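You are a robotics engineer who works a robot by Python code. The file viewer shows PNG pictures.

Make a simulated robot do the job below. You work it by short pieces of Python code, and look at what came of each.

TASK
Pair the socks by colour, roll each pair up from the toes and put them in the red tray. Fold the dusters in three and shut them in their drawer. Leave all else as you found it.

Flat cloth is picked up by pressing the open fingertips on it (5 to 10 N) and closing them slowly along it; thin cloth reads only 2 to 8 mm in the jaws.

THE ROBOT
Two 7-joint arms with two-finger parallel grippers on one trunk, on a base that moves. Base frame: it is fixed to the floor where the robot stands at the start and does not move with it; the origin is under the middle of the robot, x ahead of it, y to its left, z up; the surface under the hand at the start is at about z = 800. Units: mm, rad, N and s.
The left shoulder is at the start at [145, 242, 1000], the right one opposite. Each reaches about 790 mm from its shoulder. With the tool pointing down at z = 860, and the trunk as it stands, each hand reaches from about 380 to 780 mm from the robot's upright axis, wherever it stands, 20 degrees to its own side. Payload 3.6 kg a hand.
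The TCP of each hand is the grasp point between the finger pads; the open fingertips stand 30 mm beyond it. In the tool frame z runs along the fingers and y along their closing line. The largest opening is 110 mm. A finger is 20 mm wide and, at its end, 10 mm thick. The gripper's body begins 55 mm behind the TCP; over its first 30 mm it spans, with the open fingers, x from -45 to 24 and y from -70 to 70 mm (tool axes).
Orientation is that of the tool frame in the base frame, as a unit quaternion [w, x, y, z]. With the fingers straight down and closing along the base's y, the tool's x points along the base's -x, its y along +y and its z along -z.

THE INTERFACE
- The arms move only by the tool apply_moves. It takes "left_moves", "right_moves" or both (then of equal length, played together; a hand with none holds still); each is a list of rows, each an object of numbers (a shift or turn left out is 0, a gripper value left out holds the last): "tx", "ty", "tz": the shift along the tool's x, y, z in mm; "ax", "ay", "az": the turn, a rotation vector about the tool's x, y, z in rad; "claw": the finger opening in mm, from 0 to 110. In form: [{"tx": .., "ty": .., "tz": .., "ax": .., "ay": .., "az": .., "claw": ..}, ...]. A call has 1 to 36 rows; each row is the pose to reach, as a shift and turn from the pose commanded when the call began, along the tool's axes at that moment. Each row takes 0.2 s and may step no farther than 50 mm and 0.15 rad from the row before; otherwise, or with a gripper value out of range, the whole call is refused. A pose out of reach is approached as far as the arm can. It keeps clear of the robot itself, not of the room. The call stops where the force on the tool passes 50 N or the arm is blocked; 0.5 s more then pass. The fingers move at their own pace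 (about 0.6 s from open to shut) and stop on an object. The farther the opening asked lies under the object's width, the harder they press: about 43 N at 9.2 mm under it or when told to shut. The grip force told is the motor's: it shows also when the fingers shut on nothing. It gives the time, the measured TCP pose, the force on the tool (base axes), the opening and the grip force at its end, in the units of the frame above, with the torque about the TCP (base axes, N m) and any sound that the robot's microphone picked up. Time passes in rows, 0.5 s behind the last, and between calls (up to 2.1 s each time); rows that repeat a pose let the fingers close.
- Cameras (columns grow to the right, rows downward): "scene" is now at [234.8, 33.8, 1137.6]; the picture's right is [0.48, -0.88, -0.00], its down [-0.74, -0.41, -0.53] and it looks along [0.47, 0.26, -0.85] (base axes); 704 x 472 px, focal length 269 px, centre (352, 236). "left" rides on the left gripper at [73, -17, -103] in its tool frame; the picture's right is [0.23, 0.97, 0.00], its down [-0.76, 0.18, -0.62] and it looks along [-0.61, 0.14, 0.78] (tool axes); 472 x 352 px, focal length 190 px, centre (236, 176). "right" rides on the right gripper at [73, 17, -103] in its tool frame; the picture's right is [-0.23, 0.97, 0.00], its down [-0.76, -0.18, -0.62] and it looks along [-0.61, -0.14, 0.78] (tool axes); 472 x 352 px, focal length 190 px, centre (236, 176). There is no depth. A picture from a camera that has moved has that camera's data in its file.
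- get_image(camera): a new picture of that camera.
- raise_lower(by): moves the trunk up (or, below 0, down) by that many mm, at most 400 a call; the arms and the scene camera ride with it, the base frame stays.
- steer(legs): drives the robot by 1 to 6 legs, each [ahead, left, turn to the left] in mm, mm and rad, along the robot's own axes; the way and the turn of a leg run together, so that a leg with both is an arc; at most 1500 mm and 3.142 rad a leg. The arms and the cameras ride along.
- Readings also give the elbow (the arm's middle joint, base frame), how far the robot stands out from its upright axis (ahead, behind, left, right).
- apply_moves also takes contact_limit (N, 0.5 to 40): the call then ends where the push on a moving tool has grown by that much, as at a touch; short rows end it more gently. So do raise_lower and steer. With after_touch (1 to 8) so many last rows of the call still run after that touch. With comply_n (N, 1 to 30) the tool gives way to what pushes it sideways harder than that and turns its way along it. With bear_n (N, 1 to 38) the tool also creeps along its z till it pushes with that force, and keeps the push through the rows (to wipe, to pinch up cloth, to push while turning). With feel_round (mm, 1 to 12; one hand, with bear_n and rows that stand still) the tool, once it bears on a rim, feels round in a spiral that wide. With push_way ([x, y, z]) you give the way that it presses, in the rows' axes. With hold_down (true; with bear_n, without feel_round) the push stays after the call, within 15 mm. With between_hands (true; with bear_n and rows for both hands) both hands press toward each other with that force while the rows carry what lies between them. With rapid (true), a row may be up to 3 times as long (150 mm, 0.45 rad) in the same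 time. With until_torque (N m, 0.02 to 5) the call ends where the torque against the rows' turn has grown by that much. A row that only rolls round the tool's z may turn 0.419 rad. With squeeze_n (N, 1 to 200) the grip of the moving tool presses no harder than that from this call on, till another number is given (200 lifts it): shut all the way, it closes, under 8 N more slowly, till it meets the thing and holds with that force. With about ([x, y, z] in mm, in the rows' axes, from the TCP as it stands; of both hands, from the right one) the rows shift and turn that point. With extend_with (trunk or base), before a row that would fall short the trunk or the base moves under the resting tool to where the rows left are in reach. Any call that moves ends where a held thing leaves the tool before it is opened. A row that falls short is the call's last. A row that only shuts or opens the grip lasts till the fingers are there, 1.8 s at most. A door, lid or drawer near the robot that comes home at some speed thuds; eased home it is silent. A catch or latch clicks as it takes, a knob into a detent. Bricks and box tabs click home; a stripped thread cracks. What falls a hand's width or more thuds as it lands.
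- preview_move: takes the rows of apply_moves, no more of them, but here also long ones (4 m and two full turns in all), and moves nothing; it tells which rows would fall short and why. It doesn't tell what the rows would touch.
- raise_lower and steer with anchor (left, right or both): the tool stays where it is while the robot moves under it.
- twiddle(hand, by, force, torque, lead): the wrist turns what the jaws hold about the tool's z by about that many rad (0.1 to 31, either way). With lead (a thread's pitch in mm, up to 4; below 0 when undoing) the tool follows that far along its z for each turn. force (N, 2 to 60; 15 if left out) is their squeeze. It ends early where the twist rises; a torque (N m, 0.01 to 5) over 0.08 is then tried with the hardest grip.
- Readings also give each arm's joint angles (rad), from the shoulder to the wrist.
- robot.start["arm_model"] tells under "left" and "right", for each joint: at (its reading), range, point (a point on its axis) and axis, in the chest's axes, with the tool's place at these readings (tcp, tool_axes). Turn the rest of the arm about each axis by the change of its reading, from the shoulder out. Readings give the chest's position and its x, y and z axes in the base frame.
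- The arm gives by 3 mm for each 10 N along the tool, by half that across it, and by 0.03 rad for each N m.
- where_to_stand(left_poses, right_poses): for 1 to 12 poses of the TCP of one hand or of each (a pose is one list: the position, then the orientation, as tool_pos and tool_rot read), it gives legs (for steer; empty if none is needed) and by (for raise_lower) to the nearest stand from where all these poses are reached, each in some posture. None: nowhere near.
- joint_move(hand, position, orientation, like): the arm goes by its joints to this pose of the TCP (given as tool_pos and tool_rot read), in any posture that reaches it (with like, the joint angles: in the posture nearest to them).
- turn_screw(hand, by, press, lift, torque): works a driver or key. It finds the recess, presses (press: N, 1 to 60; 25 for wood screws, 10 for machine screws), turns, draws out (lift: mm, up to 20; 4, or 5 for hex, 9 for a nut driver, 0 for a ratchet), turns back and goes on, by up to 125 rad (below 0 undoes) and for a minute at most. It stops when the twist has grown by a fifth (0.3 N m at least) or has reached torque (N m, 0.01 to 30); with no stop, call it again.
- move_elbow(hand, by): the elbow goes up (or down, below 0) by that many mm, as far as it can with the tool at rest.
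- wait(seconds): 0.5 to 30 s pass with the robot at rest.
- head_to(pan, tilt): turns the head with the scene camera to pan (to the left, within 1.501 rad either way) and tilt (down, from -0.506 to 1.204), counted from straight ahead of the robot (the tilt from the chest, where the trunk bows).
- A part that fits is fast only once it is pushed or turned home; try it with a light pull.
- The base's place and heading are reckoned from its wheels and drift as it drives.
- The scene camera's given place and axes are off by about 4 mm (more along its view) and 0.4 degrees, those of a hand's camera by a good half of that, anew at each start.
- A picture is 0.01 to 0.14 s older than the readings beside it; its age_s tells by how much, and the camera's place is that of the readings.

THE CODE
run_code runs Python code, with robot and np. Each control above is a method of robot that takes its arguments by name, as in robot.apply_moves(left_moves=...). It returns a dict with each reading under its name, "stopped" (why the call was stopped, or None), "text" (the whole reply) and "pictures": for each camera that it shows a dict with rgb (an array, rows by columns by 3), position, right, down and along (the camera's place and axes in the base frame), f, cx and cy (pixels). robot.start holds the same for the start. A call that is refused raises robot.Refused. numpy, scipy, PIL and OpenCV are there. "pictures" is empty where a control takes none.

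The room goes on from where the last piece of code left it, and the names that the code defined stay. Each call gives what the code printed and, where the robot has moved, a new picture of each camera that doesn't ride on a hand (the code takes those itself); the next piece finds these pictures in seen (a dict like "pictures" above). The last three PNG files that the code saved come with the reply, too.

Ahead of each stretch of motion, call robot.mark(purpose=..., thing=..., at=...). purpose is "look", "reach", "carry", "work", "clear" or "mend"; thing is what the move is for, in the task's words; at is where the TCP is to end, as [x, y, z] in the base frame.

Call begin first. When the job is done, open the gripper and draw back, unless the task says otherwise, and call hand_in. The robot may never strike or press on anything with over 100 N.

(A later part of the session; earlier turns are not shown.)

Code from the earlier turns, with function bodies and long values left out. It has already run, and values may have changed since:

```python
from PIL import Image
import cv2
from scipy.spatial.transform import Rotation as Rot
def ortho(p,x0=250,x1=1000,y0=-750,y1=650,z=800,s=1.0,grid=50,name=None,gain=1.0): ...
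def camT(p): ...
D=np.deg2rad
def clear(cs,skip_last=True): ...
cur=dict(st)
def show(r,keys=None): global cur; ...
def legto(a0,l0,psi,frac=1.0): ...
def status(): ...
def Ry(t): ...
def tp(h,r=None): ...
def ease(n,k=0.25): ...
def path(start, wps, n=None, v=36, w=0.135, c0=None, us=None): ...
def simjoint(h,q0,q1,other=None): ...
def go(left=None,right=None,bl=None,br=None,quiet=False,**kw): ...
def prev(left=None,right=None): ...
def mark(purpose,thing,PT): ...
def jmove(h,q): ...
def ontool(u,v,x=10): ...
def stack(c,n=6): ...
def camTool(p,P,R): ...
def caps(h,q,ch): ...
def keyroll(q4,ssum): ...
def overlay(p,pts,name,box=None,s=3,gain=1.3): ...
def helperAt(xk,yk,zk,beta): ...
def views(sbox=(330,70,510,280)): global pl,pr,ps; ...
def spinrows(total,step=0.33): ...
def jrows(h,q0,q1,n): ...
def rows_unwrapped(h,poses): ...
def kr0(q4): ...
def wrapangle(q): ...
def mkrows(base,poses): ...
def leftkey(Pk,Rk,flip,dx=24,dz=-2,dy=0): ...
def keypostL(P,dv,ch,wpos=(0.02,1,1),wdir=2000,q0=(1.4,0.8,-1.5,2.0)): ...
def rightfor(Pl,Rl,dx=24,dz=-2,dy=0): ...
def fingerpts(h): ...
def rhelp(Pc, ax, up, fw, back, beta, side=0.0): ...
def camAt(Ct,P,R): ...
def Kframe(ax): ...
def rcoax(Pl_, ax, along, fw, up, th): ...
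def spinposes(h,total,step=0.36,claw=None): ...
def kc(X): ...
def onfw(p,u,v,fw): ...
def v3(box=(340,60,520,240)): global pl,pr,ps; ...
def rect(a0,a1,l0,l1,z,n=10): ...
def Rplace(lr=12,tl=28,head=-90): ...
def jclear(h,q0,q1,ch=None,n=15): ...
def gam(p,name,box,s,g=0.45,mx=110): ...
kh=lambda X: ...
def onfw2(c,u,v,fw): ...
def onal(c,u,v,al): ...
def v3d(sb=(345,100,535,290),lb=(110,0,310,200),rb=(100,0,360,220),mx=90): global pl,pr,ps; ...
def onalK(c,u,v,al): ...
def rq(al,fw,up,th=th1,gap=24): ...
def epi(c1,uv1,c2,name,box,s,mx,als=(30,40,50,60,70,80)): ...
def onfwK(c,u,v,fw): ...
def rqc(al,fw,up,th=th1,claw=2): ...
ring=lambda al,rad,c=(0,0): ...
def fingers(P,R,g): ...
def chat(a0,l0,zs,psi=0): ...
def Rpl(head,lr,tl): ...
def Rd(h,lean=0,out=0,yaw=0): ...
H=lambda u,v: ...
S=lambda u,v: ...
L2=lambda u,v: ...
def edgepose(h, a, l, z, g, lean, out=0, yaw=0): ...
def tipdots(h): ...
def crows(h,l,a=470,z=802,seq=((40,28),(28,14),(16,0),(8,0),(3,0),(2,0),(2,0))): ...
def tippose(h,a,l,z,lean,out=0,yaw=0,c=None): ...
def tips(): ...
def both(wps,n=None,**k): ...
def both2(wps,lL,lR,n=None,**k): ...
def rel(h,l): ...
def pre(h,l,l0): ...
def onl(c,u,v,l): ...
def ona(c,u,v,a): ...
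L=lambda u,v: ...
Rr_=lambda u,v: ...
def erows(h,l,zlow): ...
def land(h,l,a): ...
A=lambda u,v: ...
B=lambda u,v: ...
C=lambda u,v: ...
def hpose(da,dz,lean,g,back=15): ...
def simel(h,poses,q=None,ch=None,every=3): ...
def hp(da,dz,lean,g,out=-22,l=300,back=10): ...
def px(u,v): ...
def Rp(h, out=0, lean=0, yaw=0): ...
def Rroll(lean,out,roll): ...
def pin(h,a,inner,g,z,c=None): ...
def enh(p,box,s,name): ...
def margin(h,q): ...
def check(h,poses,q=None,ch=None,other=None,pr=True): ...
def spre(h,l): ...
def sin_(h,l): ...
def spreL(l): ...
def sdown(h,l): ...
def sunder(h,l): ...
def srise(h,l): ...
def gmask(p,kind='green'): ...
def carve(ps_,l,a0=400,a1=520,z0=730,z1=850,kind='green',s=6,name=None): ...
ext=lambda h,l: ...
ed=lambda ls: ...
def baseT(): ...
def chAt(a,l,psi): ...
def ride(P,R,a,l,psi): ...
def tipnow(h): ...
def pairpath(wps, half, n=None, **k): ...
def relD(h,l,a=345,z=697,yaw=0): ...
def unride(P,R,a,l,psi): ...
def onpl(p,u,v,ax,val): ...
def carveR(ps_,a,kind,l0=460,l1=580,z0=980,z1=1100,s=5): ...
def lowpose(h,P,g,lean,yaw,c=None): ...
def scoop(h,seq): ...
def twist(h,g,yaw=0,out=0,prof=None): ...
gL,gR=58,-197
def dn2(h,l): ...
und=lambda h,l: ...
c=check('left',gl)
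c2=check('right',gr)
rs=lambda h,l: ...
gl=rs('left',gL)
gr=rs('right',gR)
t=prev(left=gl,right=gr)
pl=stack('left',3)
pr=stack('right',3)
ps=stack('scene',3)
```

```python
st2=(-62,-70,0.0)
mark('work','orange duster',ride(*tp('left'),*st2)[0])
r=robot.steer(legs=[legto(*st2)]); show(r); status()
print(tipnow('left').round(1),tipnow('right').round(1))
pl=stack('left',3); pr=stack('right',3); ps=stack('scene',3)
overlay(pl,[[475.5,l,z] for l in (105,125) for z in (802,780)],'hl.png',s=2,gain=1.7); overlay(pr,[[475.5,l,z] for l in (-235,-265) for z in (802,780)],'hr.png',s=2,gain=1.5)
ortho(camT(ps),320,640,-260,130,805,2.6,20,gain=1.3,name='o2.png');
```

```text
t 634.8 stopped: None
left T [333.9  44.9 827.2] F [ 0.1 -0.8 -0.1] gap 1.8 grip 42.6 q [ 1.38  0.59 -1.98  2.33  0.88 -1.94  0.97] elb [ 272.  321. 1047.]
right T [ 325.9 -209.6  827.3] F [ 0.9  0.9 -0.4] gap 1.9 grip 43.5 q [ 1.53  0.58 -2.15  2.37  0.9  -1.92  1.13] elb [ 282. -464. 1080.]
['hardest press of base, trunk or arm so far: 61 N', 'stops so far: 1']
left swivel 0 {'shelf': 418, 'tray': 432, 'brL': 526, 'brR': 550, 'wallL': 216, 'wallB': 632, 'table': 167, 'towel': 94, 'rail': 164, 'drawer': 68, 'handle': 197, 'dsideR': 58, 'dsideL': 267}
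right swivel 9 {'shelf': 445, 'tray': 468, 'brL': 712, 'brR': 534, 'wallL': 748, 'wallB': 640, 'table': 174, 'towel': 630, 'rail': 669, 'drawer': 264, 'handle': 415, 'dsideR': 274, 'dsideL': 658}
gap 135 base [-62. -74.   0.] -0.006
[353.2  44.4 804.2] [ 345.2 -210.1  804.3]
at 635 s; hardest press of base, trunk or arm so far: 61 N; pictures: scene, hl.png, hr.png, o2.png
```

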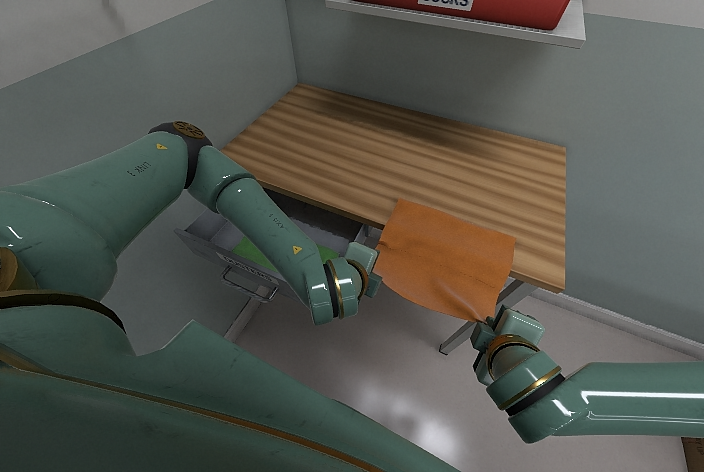

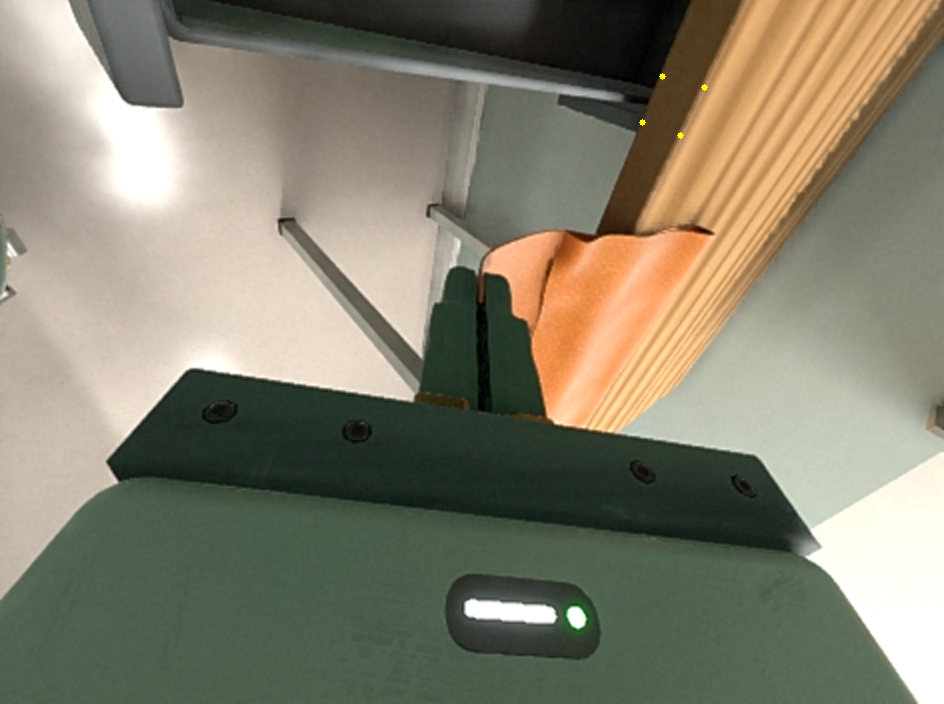

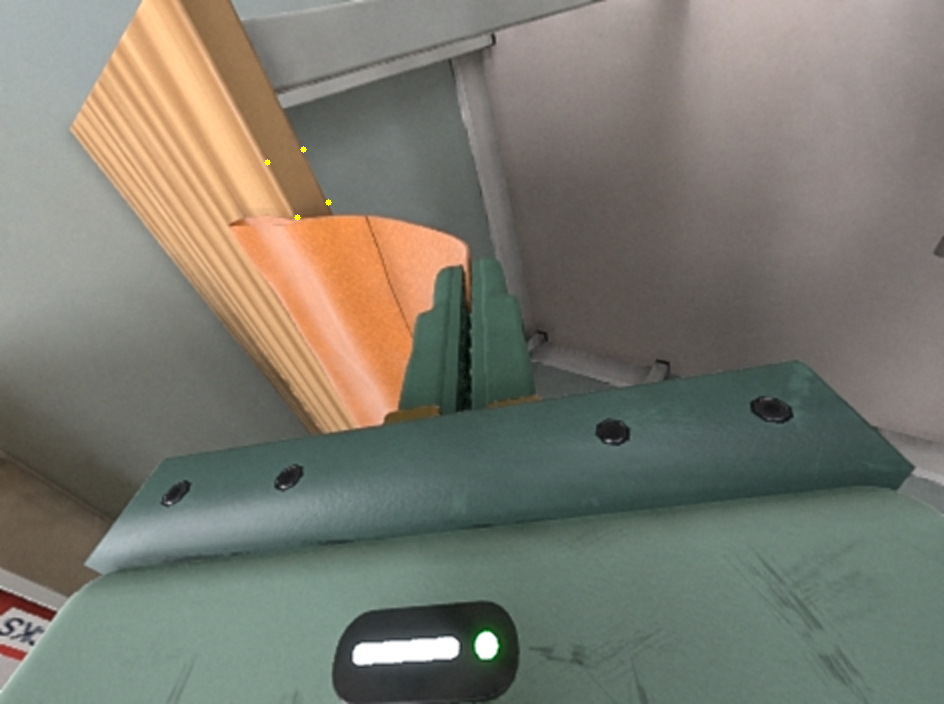

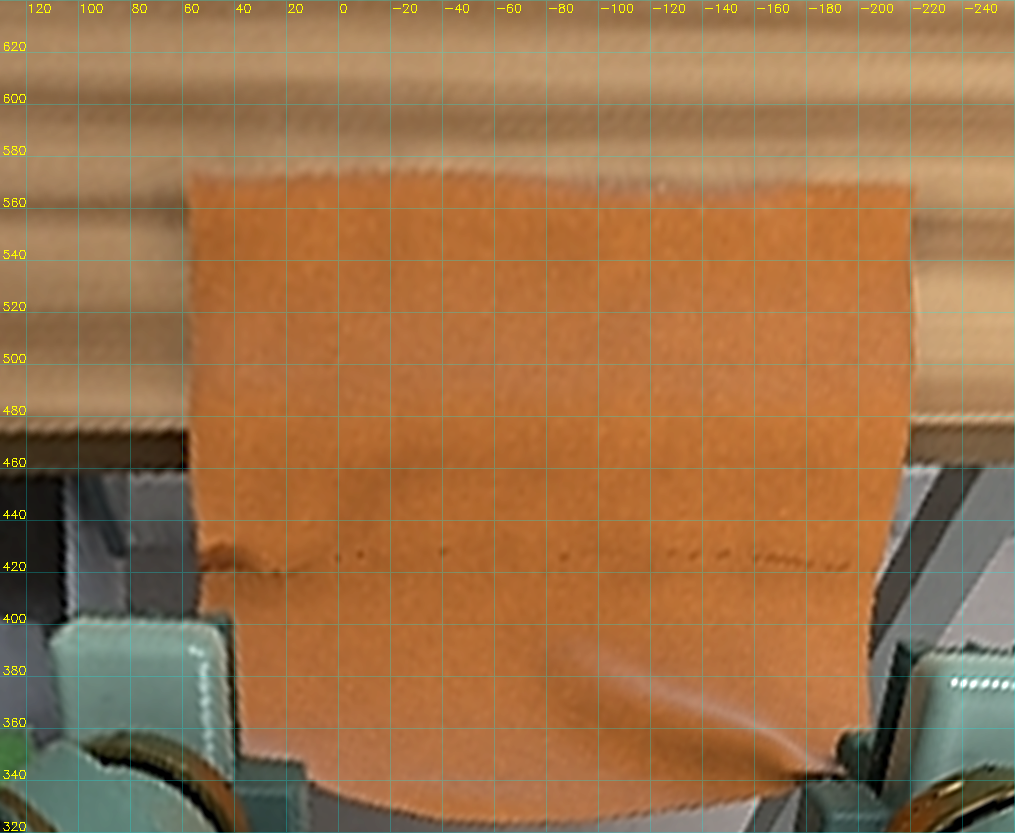

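```python
cc=-89; hf=126.5
f2=[(362,-84,838,36,0),(392,-86,880,30,0),(440,cc,905,22,0),(488,cc,893,12,0),(518,cc,858,3,0),(528,cc,826,-4,0),(528,cc,819,-3,0)]
gl,gr=pairpath(f2,hf,v=24,w=0.11)
c=check('left',gl); c2=check('right',gr); t=prev(left=gl,right=gr)
assert c[1]<1 and c2[1]<1 and 'every row' in t
mark('work','orange duster',gl[-1][0])
r=go(left=gl,right=gr,squeeze_n=20)
pl=stack('left',3); pr=stack('right',3); ps=stack('scene',3)
overlay(pl,[],'hl.png',s=2,gain=1.7); overlay(pr,[],'hr.png',s=2,gain=1.5)
ortho(camT(ps),400,620,-260,100,808,3.2,20,gain=1.3,name='o2.png');
```

```text
chk left 17 err 0.0 jmargin (0.16, 4) q2min 0.25 swivel (-3, 2, -3) {'drawer': 73, 'dsideR': 61} [ 1.53  0.26 -1.58  1.05  1.99 -1.74 -0.24]
chk right 17 err 0.0 jmargin (0.12, 4) q2min 0.32 swivel (10, 14, 12) {} [ 1.66  0.32 -1.84  1.09  2.13 -1.56 -0.35]
preview: every row is in reach
t 638.6 stopped: None
left T [529.4  37.2 849.4] F [ 0.1 -0.5 -0.1] gap 1.9 grip 22.3 q [ 1.52  0.26 -1.55  1.05  1.98 -1.76 -0.23] elb [ 320.  222. 1086.]
right T [ 529.5 -215.8  848.9] F [-0.1  0.3 -0.2] gap 1.9 grip 22.3 q [ 1.64  0.33 -1.79  1.1   2.1  -1.59 -0.34] elb [ 320. -388. 1116.]
["left joints allow a turn about the tool's z of: [2.793, -3.665]", "right joints allow a turn about the tool's z of: [3.665, -2.793]", 'hardest press of base, trunk or arm so far: 61 N', 'stops so far: 1']
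at 639 s; hardest press of base, trunk or arm so far: 61 N; pictures: scene, hl.png, hr.png, o2.png
```

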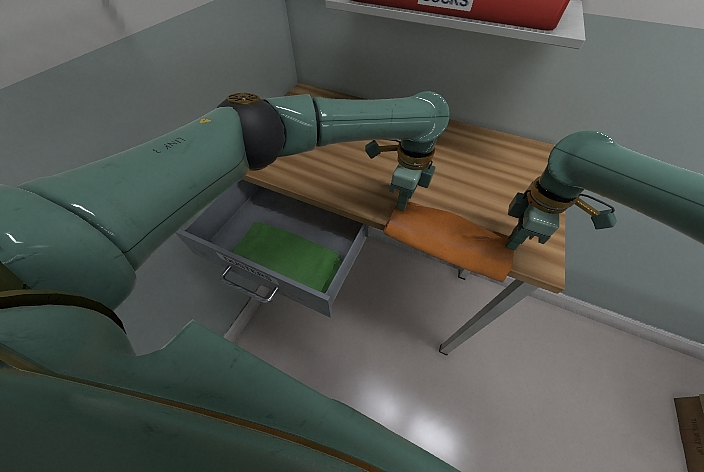

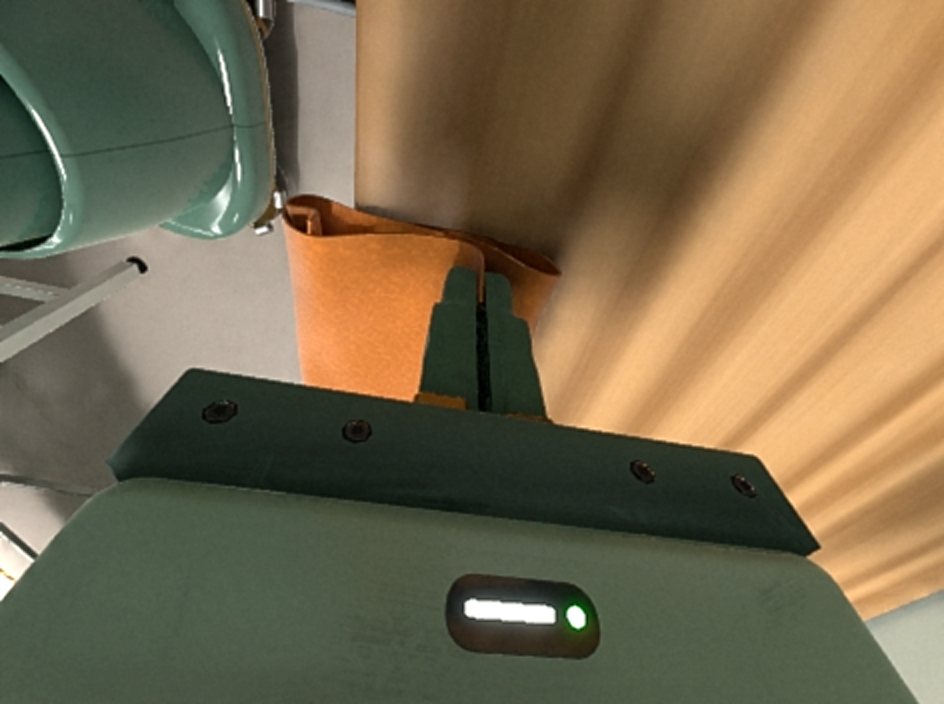

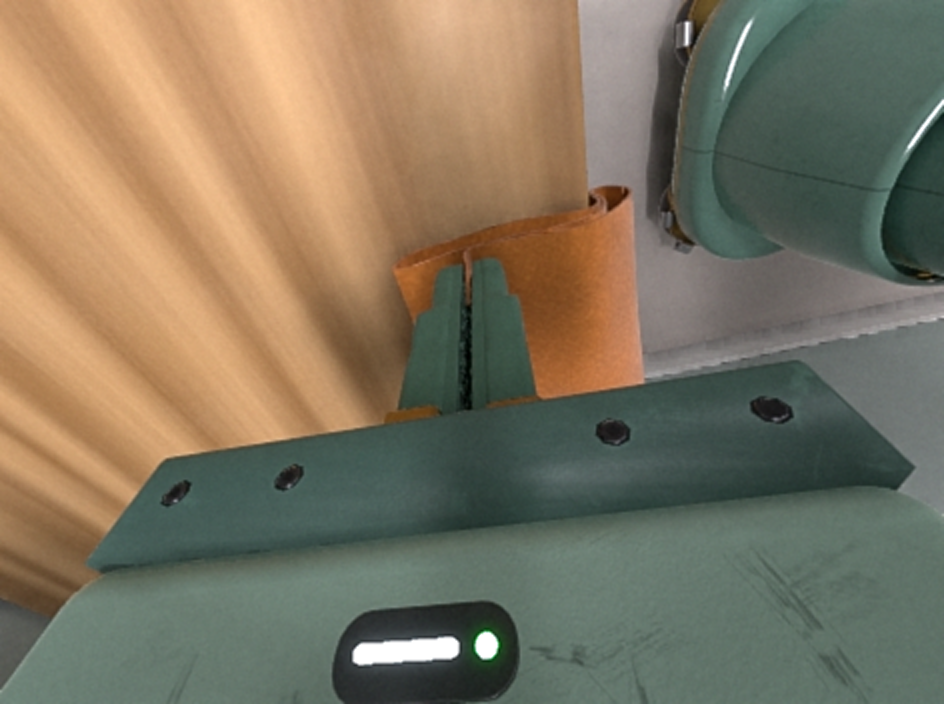

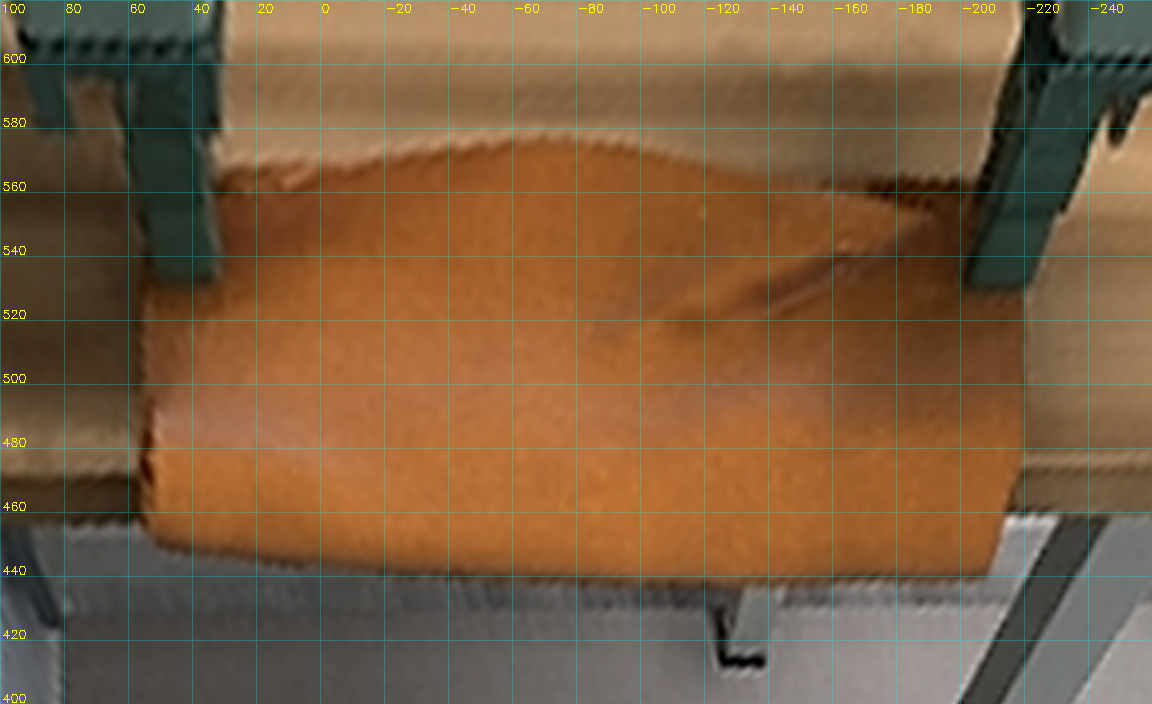

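```python
gL,gR=6,-184; LV=76
def aft(h,l0,l1,a):
    A=land(h,l0,a)[1:7]
    B=path(A[-1][:2],[edgepose(h,a-22,l0*0.8+l1*0.2,858,36,22),edgepose(h,445,(l0+l1)/2,850,52,40),edgepose(h,402,l1,805,70,60),edgepose(h,405,l1,768,82,72),edgepose(h,425,l1,757,84,LV)],c0=28,n=13)
    return A+B
gl=aft('left',37.5,gL,524); gr=aft('right',-215.5,gR,528)
c=check('left',gl); c2=check('right',gr); t=prev(left=gl,right=gr)
for h,g in (('left',gl),('right',gr)):
    RR=[tp(h)[1]]+[x[1] for x in g]; print(max(Rot.from_matrix(RR[i].T@RR[i+1]).magnitude() for i in range(len(g))))
assert c[1]<1 and c2[1]<1 and min(c[3],c2[3])>0 and 'every row' in t
mark('reach','orange duster',gl[-1][0])
r=go(left=gl,right=gr,squeeze_n=200)
pl=stack('left',4); pr=stack('right',4); ps=stack('scene',4)
ed=lambda ls:[[475.5,l,z] for l in ls for z in (802,780)]
overlay(pl,ed((75,100)),'hl.png',box=(130,0,350,220),s=4,gain=1.7); overlay(pr,ed((-250,-275)),'hr.png',box=(120,0,340,220),s=4,gain=1.6)
a=ortho(camT(ps),400,620,-260,100,808,2.6,20,gain=1.3)
b=np.hstack([carve([pl,ps],gL+4,420,500,750,830,'orange',5.85),carve([pr,ps],gR+4,420,500,750,830,'orange',5.85)])
w_=min(a.shape[1],b.shape[1]); Image.fromarray(np.vstack([a[:,:w_],b[:,:w_]])).save('c.png')
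```

```text
chk left 19 err 0.0 jmargin (0.34, 4) q2min 0.27 swivel (-5, 0, -1) {'drawer': 19, 'dsideR': 25} [ 1.2   0.36 -2.1   1.88  0.29 -2.12  1.21]
chk right 19 err 0.0 jmargin (0.28, 4) q2min 0.33 swivel (7, 13, 10) {} [ 1.31  0.41 -2.24  1.94  0.33 -2.13  1.33]
preview: every row is in reach
0.10471975511965975
0.10471975511965975
t 642.8 stopped: None
left T [406.5   6.1 804.9] F [-0.8 -1.7  0.5] gap 84.2 grip 0.1 q [ 1.2   0.36 -2.09  1.88  0.29 -2.12  1.2 ] elb [270. 256. 986.]
right T [ 406.2 -182.9  805.5] F [ 1.1  1.5 -0.6] gap 83.5 grip 0.0 q [ 1.31  0.41 -2.23  1.94  0.32 -2.13  1.32] elb [ 278. -416. 1014.]
["left joints allow a turn about the tool's z of: [4.712, -3.316]", "right joints allow a turn about the tool's z of: [3.491, -4.712]", 'hardest press of base, trunk or arm so far: 61 N', 'stops so far: 1']
at 643 s; hardest press of base, trunk or arm so far: 61 N; pictures: scene, hl.png, hr.png, c.png
```

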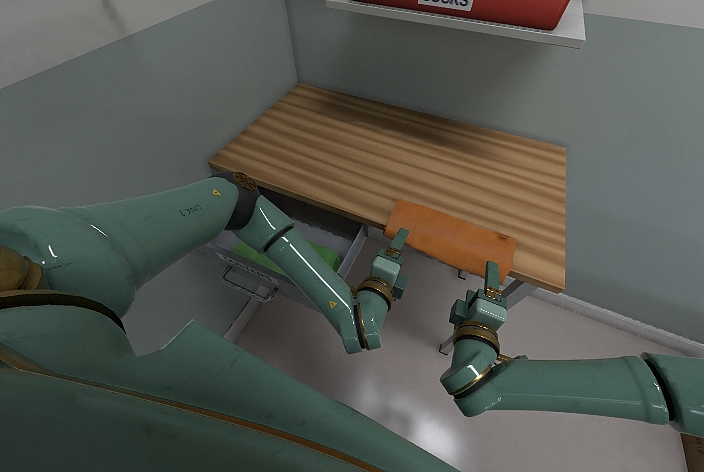

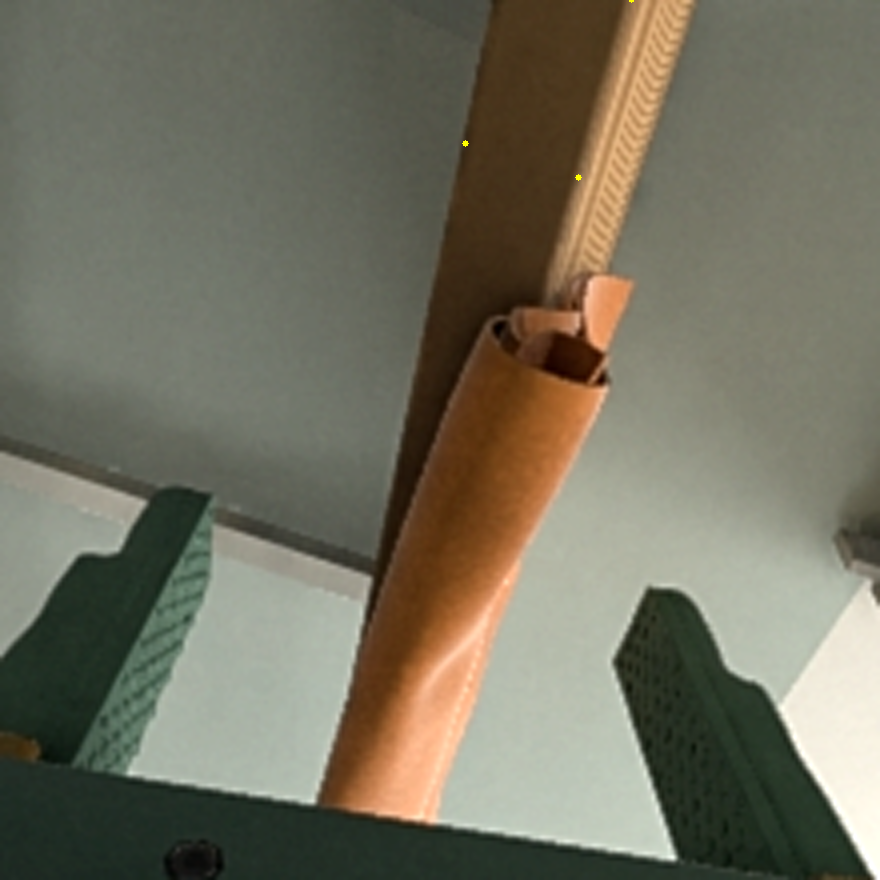

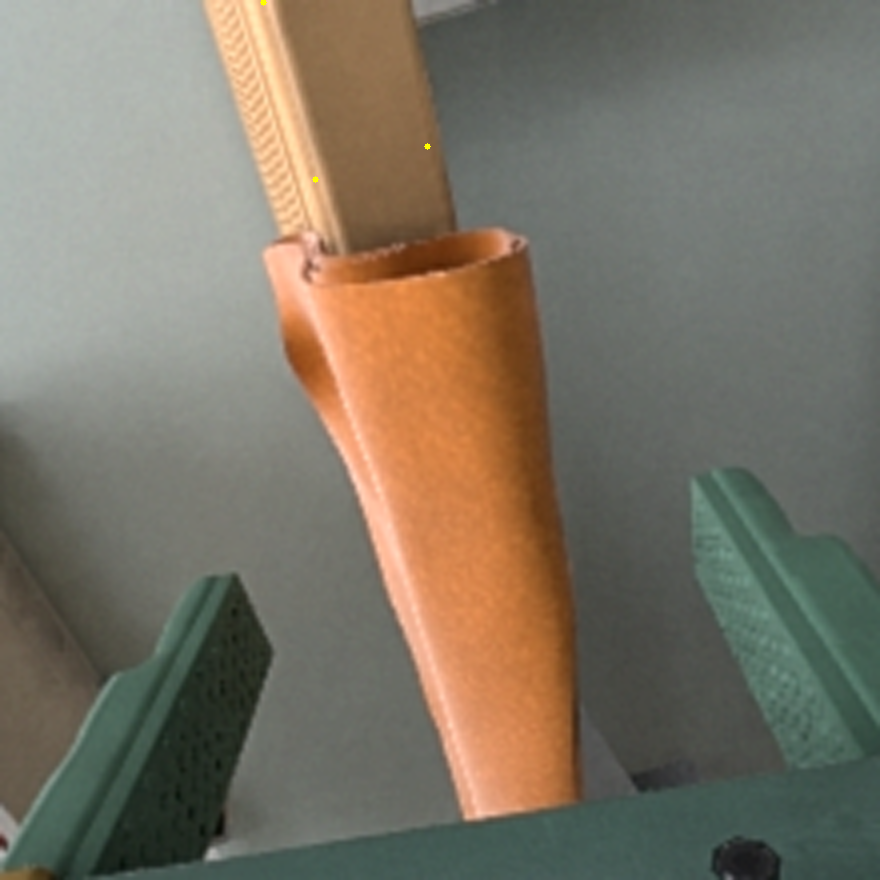

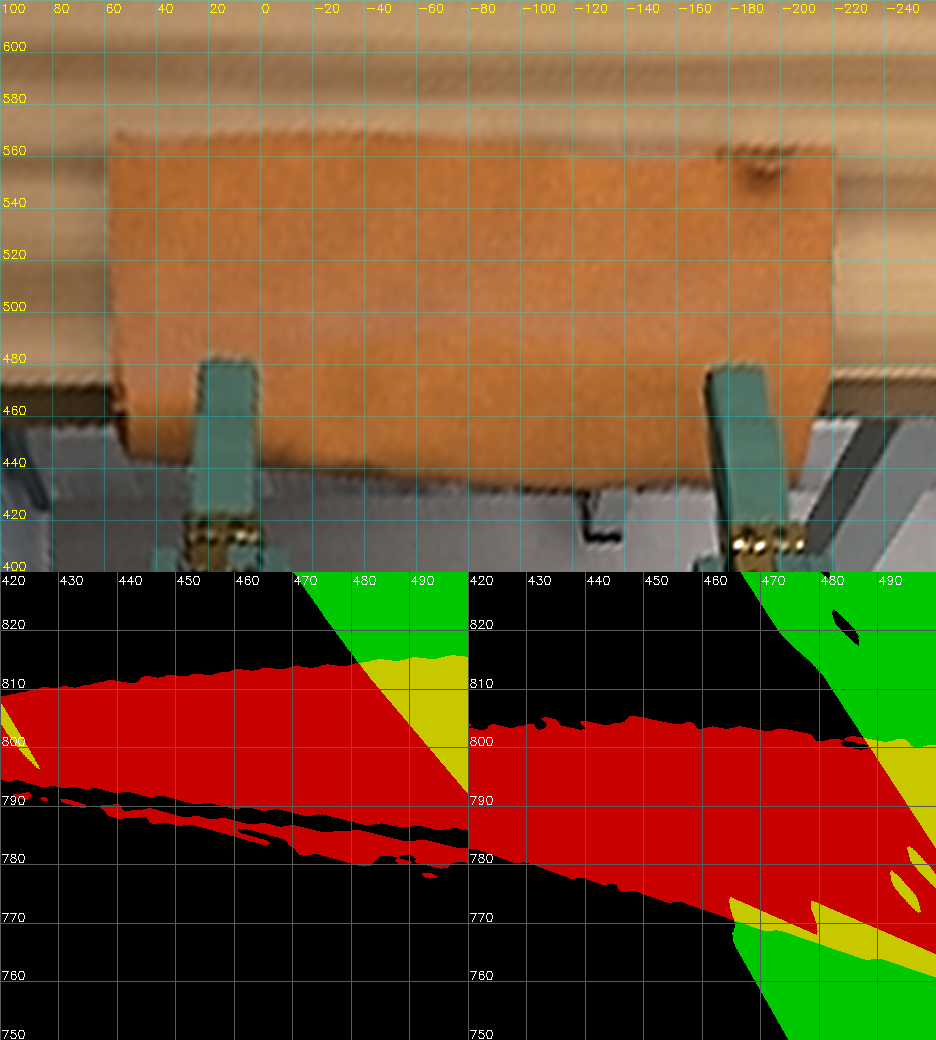

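```python
sl=[(432,768,70),(445,776,60),(458,778,54),(468,779,52),(469,784,46),(469,790,40),(469,796,32),(469,799,22),(469,800,14)]
sr=[(442,757,80),(466,757,76),(484,757,74),(486,763,68),(475,769,60),(466,780,48),(461,792,36),(460,797,24),(460,798,14)]
gl=[edgepose('left',a,gL,z,g,LV) for a,z,g in sl]; gr=[edgepose('right',a,gR,z,g,LV) for a,z,g in sr]
c=check('left',gl); c2=check('right',gr); t=prev(left=gl,right=gr)
assert c[1]<1 and c2[1]<1 and 'every row' in t
mark('reach','orange duster',gl[-1][0])
r=go(left=gl,right=gr)
pl=stack('left',4); pr=stack('right',4)
overlay(pl,[],'hl.png',box=(150,20,350,220),s=4,gain=1.7); overlay(pr,[],'hr.png',box=(120,20,320,220),s=4,gain=1.6)
```

```text
chk left 9 err 0.0 jmargin (0.46, 3) q2min 0.34 swivel (0, 6, 5) {'drawer': 25, 'dsideR': 29} [ 1.29  0.35 -2.1   1.83  0.3  -2.    1.17]
chk right 9 err 0.0 jmargin (0.29, 3) q2min 0.35 swivel (13, 20, 15) {'table': 62} [ 1.38  0.4  -2.25  1.9   0.34 -2.03  1.31]
preview: every row is in reach
t 644.9 stopped: None
left T [441.2   6.2 813.8] F [-0.7 -1.8  0.4] gap 13.4 grip 0.7 q [ 1.29  0.35 -2.11  1.83  0.3  -2.    1.18] elb [ 285.  253. 1010.]
right T [ 432.7 -185.1  811.9] F [ 1.6  1.3 -0.5] gap 13.6 grip 0.1 q [ 1.32  0.44 -2.17  1.9   0.26 -2.    1.23] elb [ 277. -423. 1019.]
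["left joints allow a turn about the tool's z of: [4.712, -3.491]", "right joints allow a turn about the tool's z of: [3.491, -4.712]", 'hardest press of base, trunk or arm so far: 61 N', 'stops so far: 1']
at 645 s; hardest press of base, trunk or arm so far: 61 N; pictures: scene, hl.png, hr.png
```

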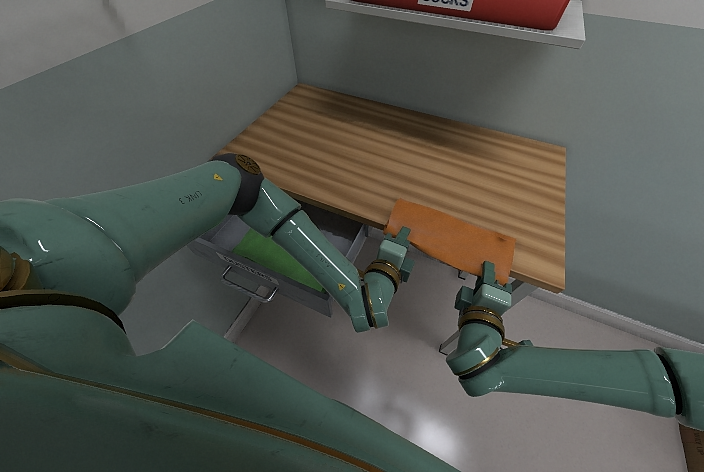

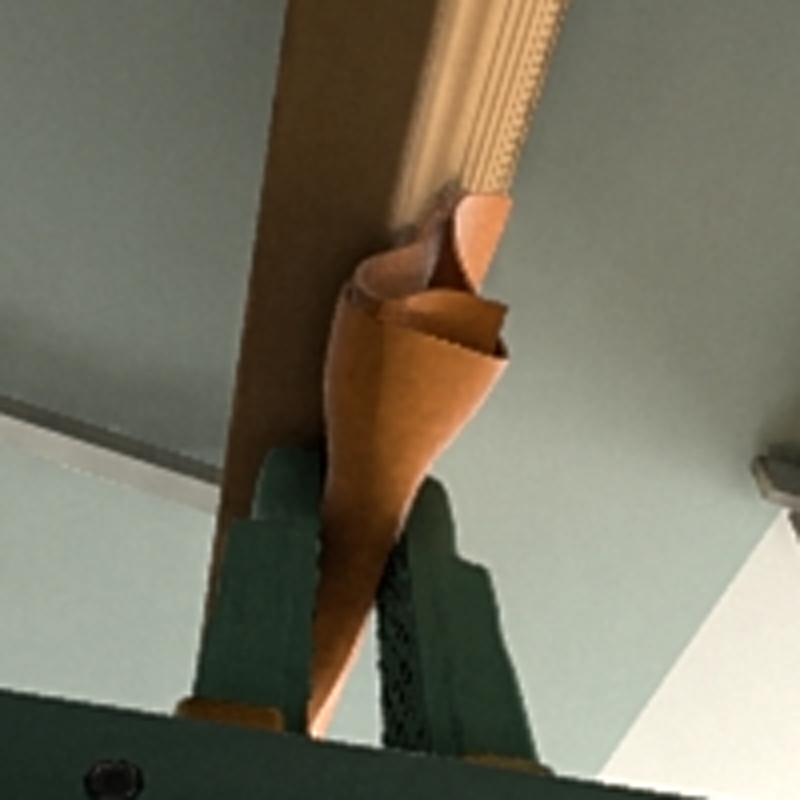

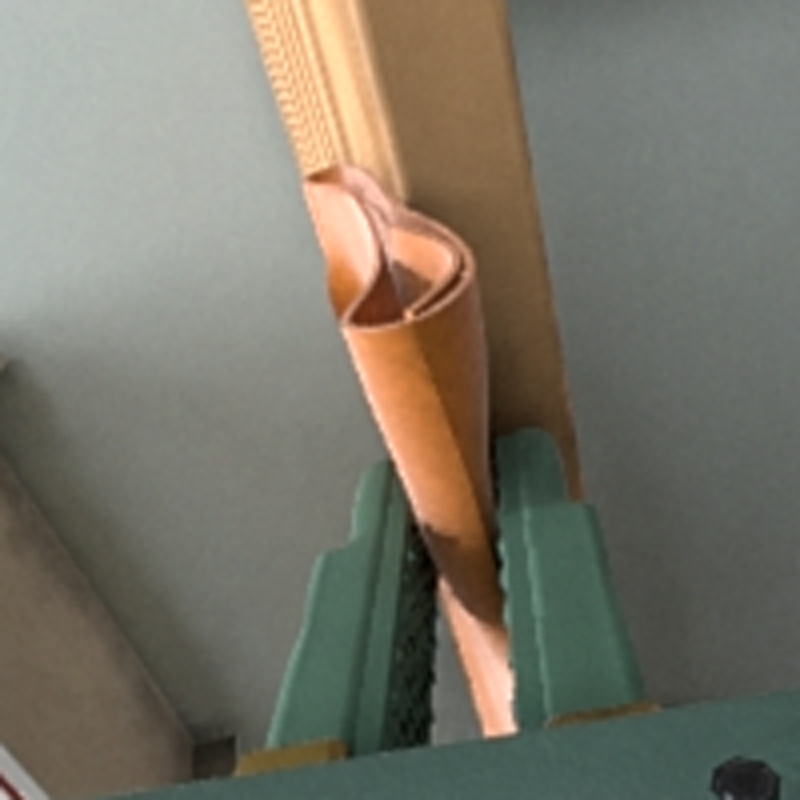

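```python
gl=[edgepose('left',469,gL,z,g,LV)[:2]+(0,) for z,g in [(801,10),(801.5,6),(802,5)]]; gr=[edgepose('right',460,gR,z,g,LV)[:2]+(0,) for z,g in [(799,10),(799,6),(799,5)]]
mark('reach','orange duster',gl[-1][0])
r=go(left=gl,right=gr,squeeze_n=20)
if max(r['left_finger_gap'],r['right_finger_gap'])>7: r=robot.wait(seconds=0.5); show(r)
assert 2.4<r['left_finger_gap']<7 and 2.4<r['right_finger_gap']<7
cc=-89.3; hf=95
gl,gr=pairpath([(466,cc,828,70,-2),(471,cc,872,54,0),(466,cc,918,36,0),(457,cc,940,24,0)],hf,v=30,w=0.12)
c=check('left',gl); c2=check('right',gr); t=prev(left=gl,right=gr)
assert c[1]<1 and c2[1]<1 and min(c[3],c2[3])>-0.1 and 'every row' in t
mark('carry','orange duster',gl[-1][0])
r=go(left=gl,right=gr)
pl=stack('left',4); pr=stack('right',4); ps=stack('scene',4)
overlay(pl,[],'hl.png',s=2,gain=1.6); overlay(pr,[],'hr.png',s=2,gain=1.6)
Image.fromarray(np.hstack([carve([pl,ps],10,420,540,790,970,'orange',s=4),carve([pr,ps],-190,420,540,790,970,'orange',s=4)])).save('c.png')
```

```text
t 645.7 stopped: None
left T [440.6   5.6 811.9] F [-0.4 -1.9  0.4] gap 9.4 grip 21.8 q [ 1.29  0.34 -2.11  1.82  0.3  -2.    1.18] elb [ 285.  252. 1008.]
right T [ 431.3 -183.7  808.6] F [ 1.7  1.9 -0.2] gap 3.5 grip 42.4 q [ 1.32  0.42 -2.19  1.89  0.28 -2.01  1.25] elb [ 279. -420. 1020.]
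["left joints allow a turn about the tool's z of: [4.712, -3.491]", "right joints allow a turn about the tool's z of: [3.491, -4.712]", 'hardest press of base, trunk or arm so far: 61 N', 'stops so far: 1']
t 646.3 stopped: None
left T [440.6   5.7 812. ] F [-0.7 -1.8  0.4] gap 9.4 grip 22.1 q [ 1.29  0.34 -2.11  1.82  0.3  -2.    1.18] elb [ 285.  252. 1008.]
right T [ 431.7 -183.8  807.9] F [ 1.3  1.7 -0.7] gap 3.5 grip 43.0 q [ 1.32  0.42 -2.19  1.89  0.28 -2.    1.24] elb [ 280. -420. 1020.]
['hardest press of base, trunk or arm so far: 61 N', 'stops so far: 1']
Traceback (most recent call last):
  File "code295", line 5, in <module>
    assert 2.4<r['left_finger_gap']<7 and 2.4<r['right_finger_gap']<7
           ^^^^^^^^^^^^^^^^^^^^^^^^^^^^^^^^^^^^^^^^^^^^^^^^^^^^^^^^^^
AssertionError
at 646 s; hardest press of base, trunk or arm so far: 61 N; pictures: scene
```

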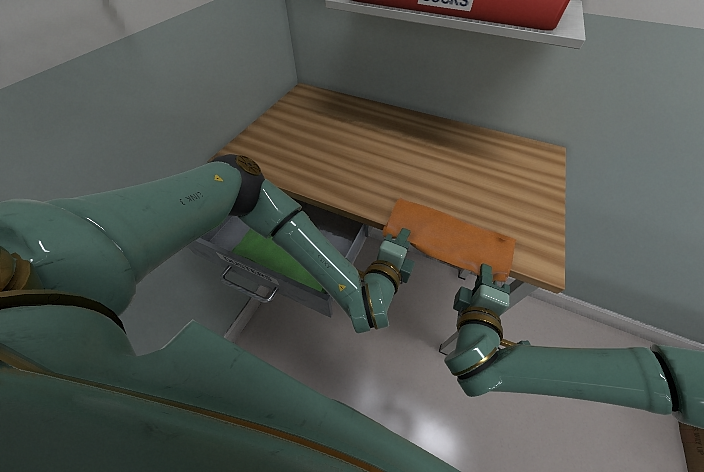

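```python
overlay(stack('left',3),[],'h0.png',box=(150,20,350,220),s=4,gain=1.7)
cc=-89.3; hf=95
gl,gr=pairpath([(466,cc,828,70,-2),(471,cc,872,54,0),(466,cc,918,36,0),(457,cc,940,24,0)],hf,v=30,w=0.12)
c=check('left',gl); c2=check('right',gr); t=prev(left=gl,right=gr)
assert c[1]<1 and c2[1]<1 and min(c[3],c2[3])>-0.1 and 'every row' in t
mark('carry','orange duster',gl[-1][0])
r=go(left=gl,right=gr)
pl=stack('left',4); pr=stack('right',4); ps=stack('scene',4)
Image.fromarray(np.clip(np.hstack([cv2.resize(np.asarray(x['rgb'])[10:220,120:340],None,fx=3,fy=3,interpolation=cv2.INTER_CUBIC) for x in (pl,pr)])*1.6,0,255).astype(np.uint8)).save('h.png')
Image.fromarray(np.hstack([carve([pl,ps],10,420,540,790,970,'orange',s=4),carve([pr,ps],-190,420,540,790,970,'orange',s=4)])).save('c.png')
```

```text
chk left 10 err 0.0 jmargin (0.42, 4) q2min 0.37 swivel (6, 8, 6) {'drawer': 55, 'dsideR': 43} [ 1.82  0.48 -1.7   1.95  1.7  -1.71  0.48]
chk right 10 err 0.0 jmargin (0.37, 4) q2min 0.43 swivel (8, 13, 13) {} [ 1.94  0.57 -1.85  2.01  1.68 -1.55  0.39]
preview: every row is in reach
t 648.9 stopped: None
left T [445.    5.2 967.2] F [ 0.3 -1.9 -0.1] gap 3.8 grip 21.9 q [ 1.81  0.48 -1.7   1.95  1.7  -1.72  0.47] elb [ 310.  287. 1172.]
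right T [ 443.8 -183.4  968.4] F [ 0.9  1.9 -0.5] gap 3.8 grip 20.7 q [ 1.92  0.57 -1.82  2.02  1.67 -1.58  0.4 ] elb [ 292. -459. 1198.]
["left joints allow a turn about the tool's z of: [3.491, -2.443]", "right joints allow a turn about the tool's z of: [2.618, -3.316]", 'hardest press of base, trunk or arm so far: 61 N', 'stops so far: 1']
at 649 s; hardest press of base, trunk or arm so far: 61 N; pictures: scene, h0.png, h.png, c.png
```

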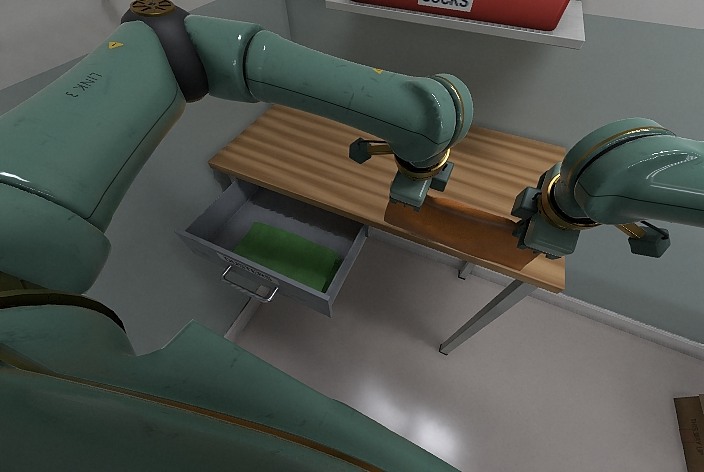

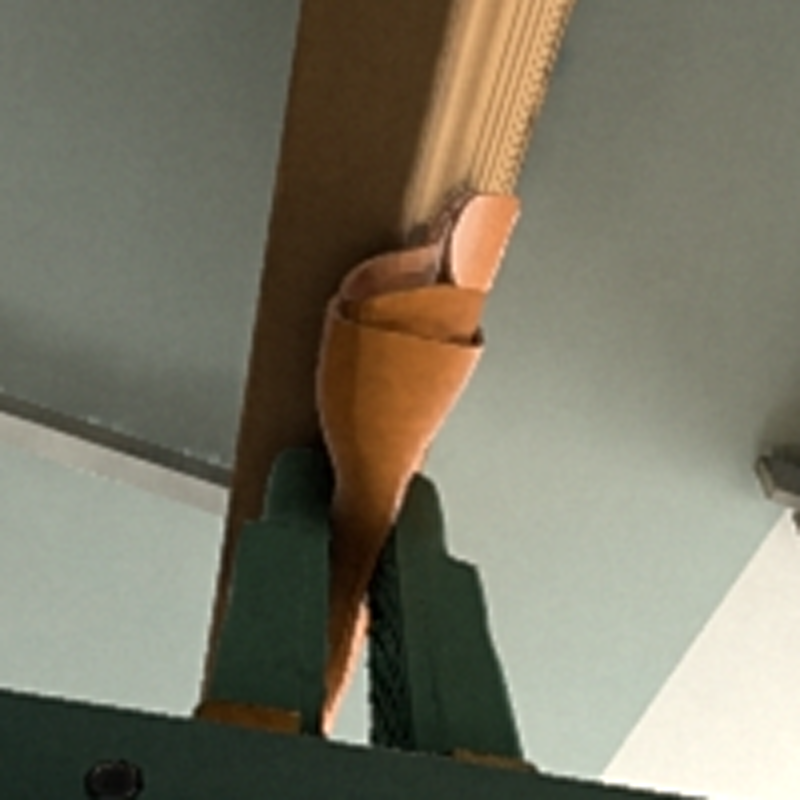

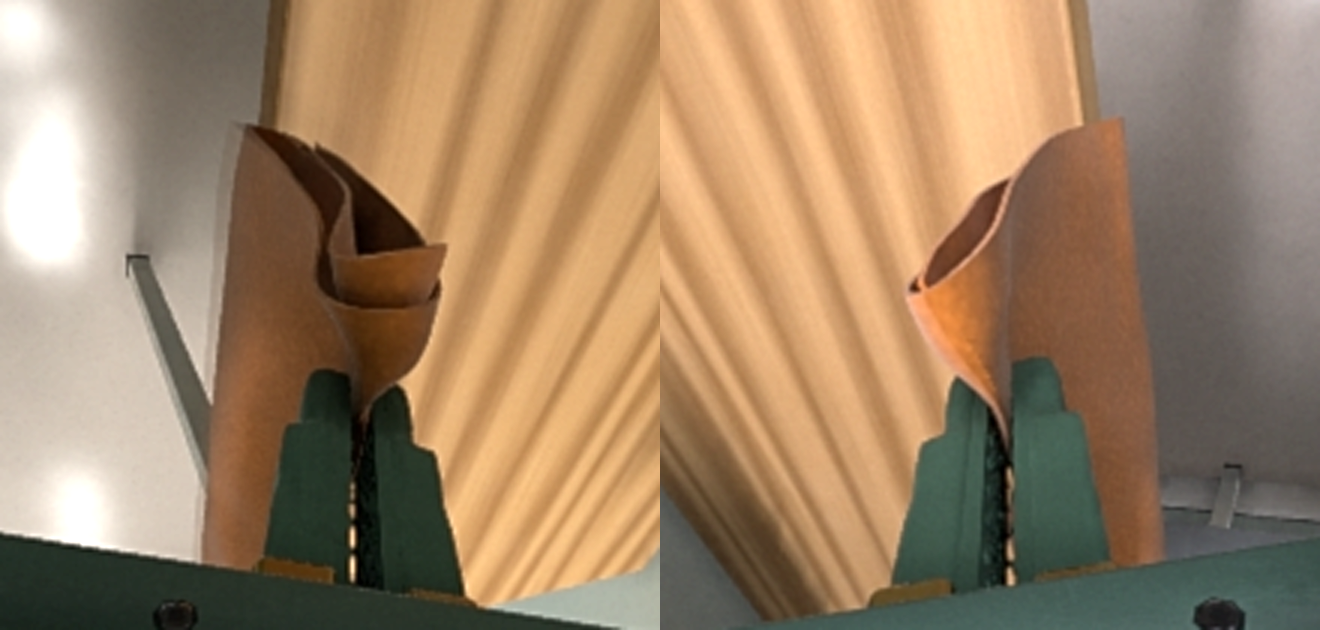

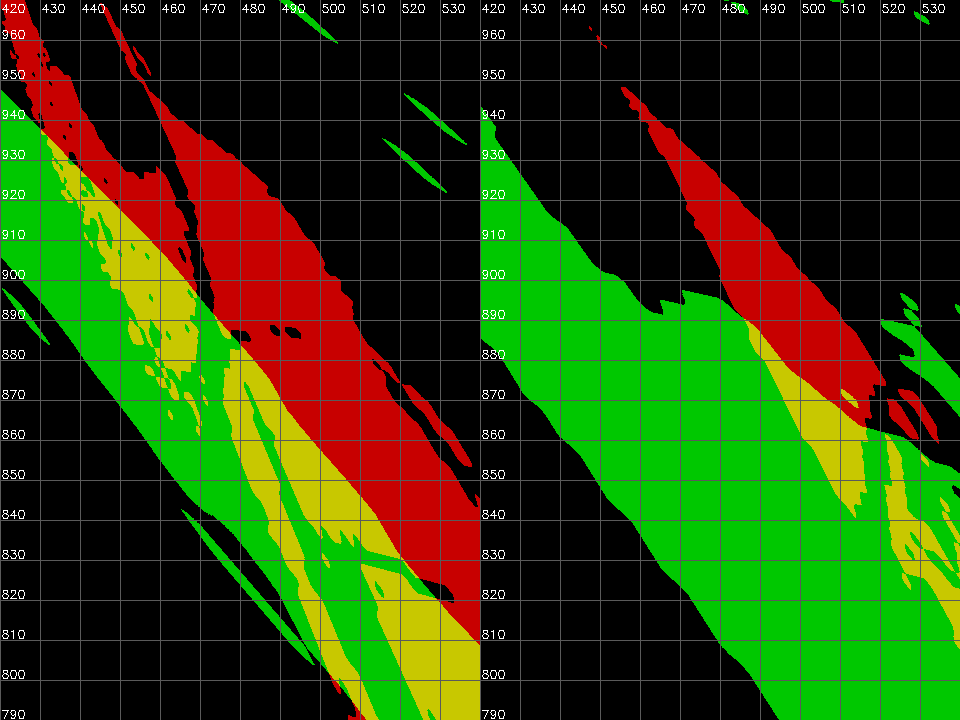

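```python
tgt=(15,-122,D(38)); ok=True
for f in (0.5,0.8,1.0):
    a0,l0,p0=baseT(); chx=chAt(a0+(tgt[0]-a0)*f,l0+(tgt[1]-l0)*f,p0+(tgt[2]-p0)*f)
    cl=[clear(caps(h,np.array(cur[h+'_joint angles']),chx)) for h in ('left','right')]
    print(f,[{k:v for k,v in c_.items() if v<70} for c_ in cl]); ok&=min(min(c_.values()) for c_ in cl)>10
assert ok
mark('carry','orange duster',ride(*tp('left'),*tgt)[0])
r=robot.steer(legs=[legto(*tgt)]); show(r); status()
pl=stack('left',3); pr=stack('right',3); ps=stack('scene',3)
ref=[[269,97,775],[279,97,775],[269,300,775],[476,300,802],[476,500,802],[476,50,802],[476,120,802],[287,114,770]]
overlay(pl,ref,'hl.png',s=2,gain=1.6); overlay(pr,ref,'hr.png',s=2,gain=1.6)
hf=94.3
wps=[(425,255,920,16,12),(428,276,860,9,0),(430,276,805,6,0),(429,276,786,5,0),(408,276,767,3,0),(376,276,739,0,0),(345,276,713,-3,0)]
gl,gr=pairpath(wps,hf,v=28,w=0.11)
c=check('left',gl); c2=check('right',gr); t=prev(left=gl,right=gr)
```

```text
0.5 [{'towel': 51, 'rail': 57}, {}]
0.8 [{'towel': 28, 'rail': 36}, {}]
1.0 [{'towel': 24, 'rail': 32}, {}]
t 651.3 stopped: None
left T [369.7 253.4 967.3] F [ 1.4 -1.4 -0.1] gap 3.7 grip 21.4 q [ 1.81  0.48 -1.7   1.95  1.7  -1.72  0.47] elb [  89.  393. 1172.]
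right T [484.1 103.5 968.1] F [-0.5  1.7 -0.8] gap 3.8 grip 22.0 q [ 1.92  0.57 -1.82  2.01  1.68 -1.58  0.4 ] elb [ 532. -207. 1198.]
['hardest press of base, trunk or arm so far: 61 N', 'stops so far: 1']
left swivel 6 {'shelf': 340, 'tray': 352, 'brL': 450, 'brR': 567, 'wallL': 144, 'wallB': 582, 'table': 244, 'towel': 22, 'rail': 30, 'drawer': 185, 'handle': 250, 'dsideR': 217, 'dsideL': 287}
right swivel 12 {'shelf': 167, 'tray': 179, 'brL': 372, 'brR': 279, 'wallL': 458, 'wallB': 397, 'table': 198, 'towel': 338, 'rail': 364, 'drawer': 258, 'handle': 337, 'dsideR': 166, 'dsideL': 418}
gap 69 base [  18. -122.    0.] 0.66
chk left 17 err 0.0 jmargin (0.58, 4) q2min 0.3 swivel (-4, 5, 0) {'table': 39, 'towel': 7, 'rail': 27, 'drawer': 27, 'handle': 67, 'dsideL': 77} [ 1.34  0.42 -1.63  1.12  1.77 -1.51 -1.03]
chk right 17 err 0.0 jmargin (0.43, 2) q2min 0.02 swivel (7, 18, 7) {'table': 39, 'drawer': 27, 'dsideR': 55} [ 1.45  0.02 -1.93  1.31  1.78 -1.33  0.82]
preview: every row is in reach
at 652 s; hardest press of base, trunk or arm so far: 61 N; pictures: scene, hl.png, hr.png
```

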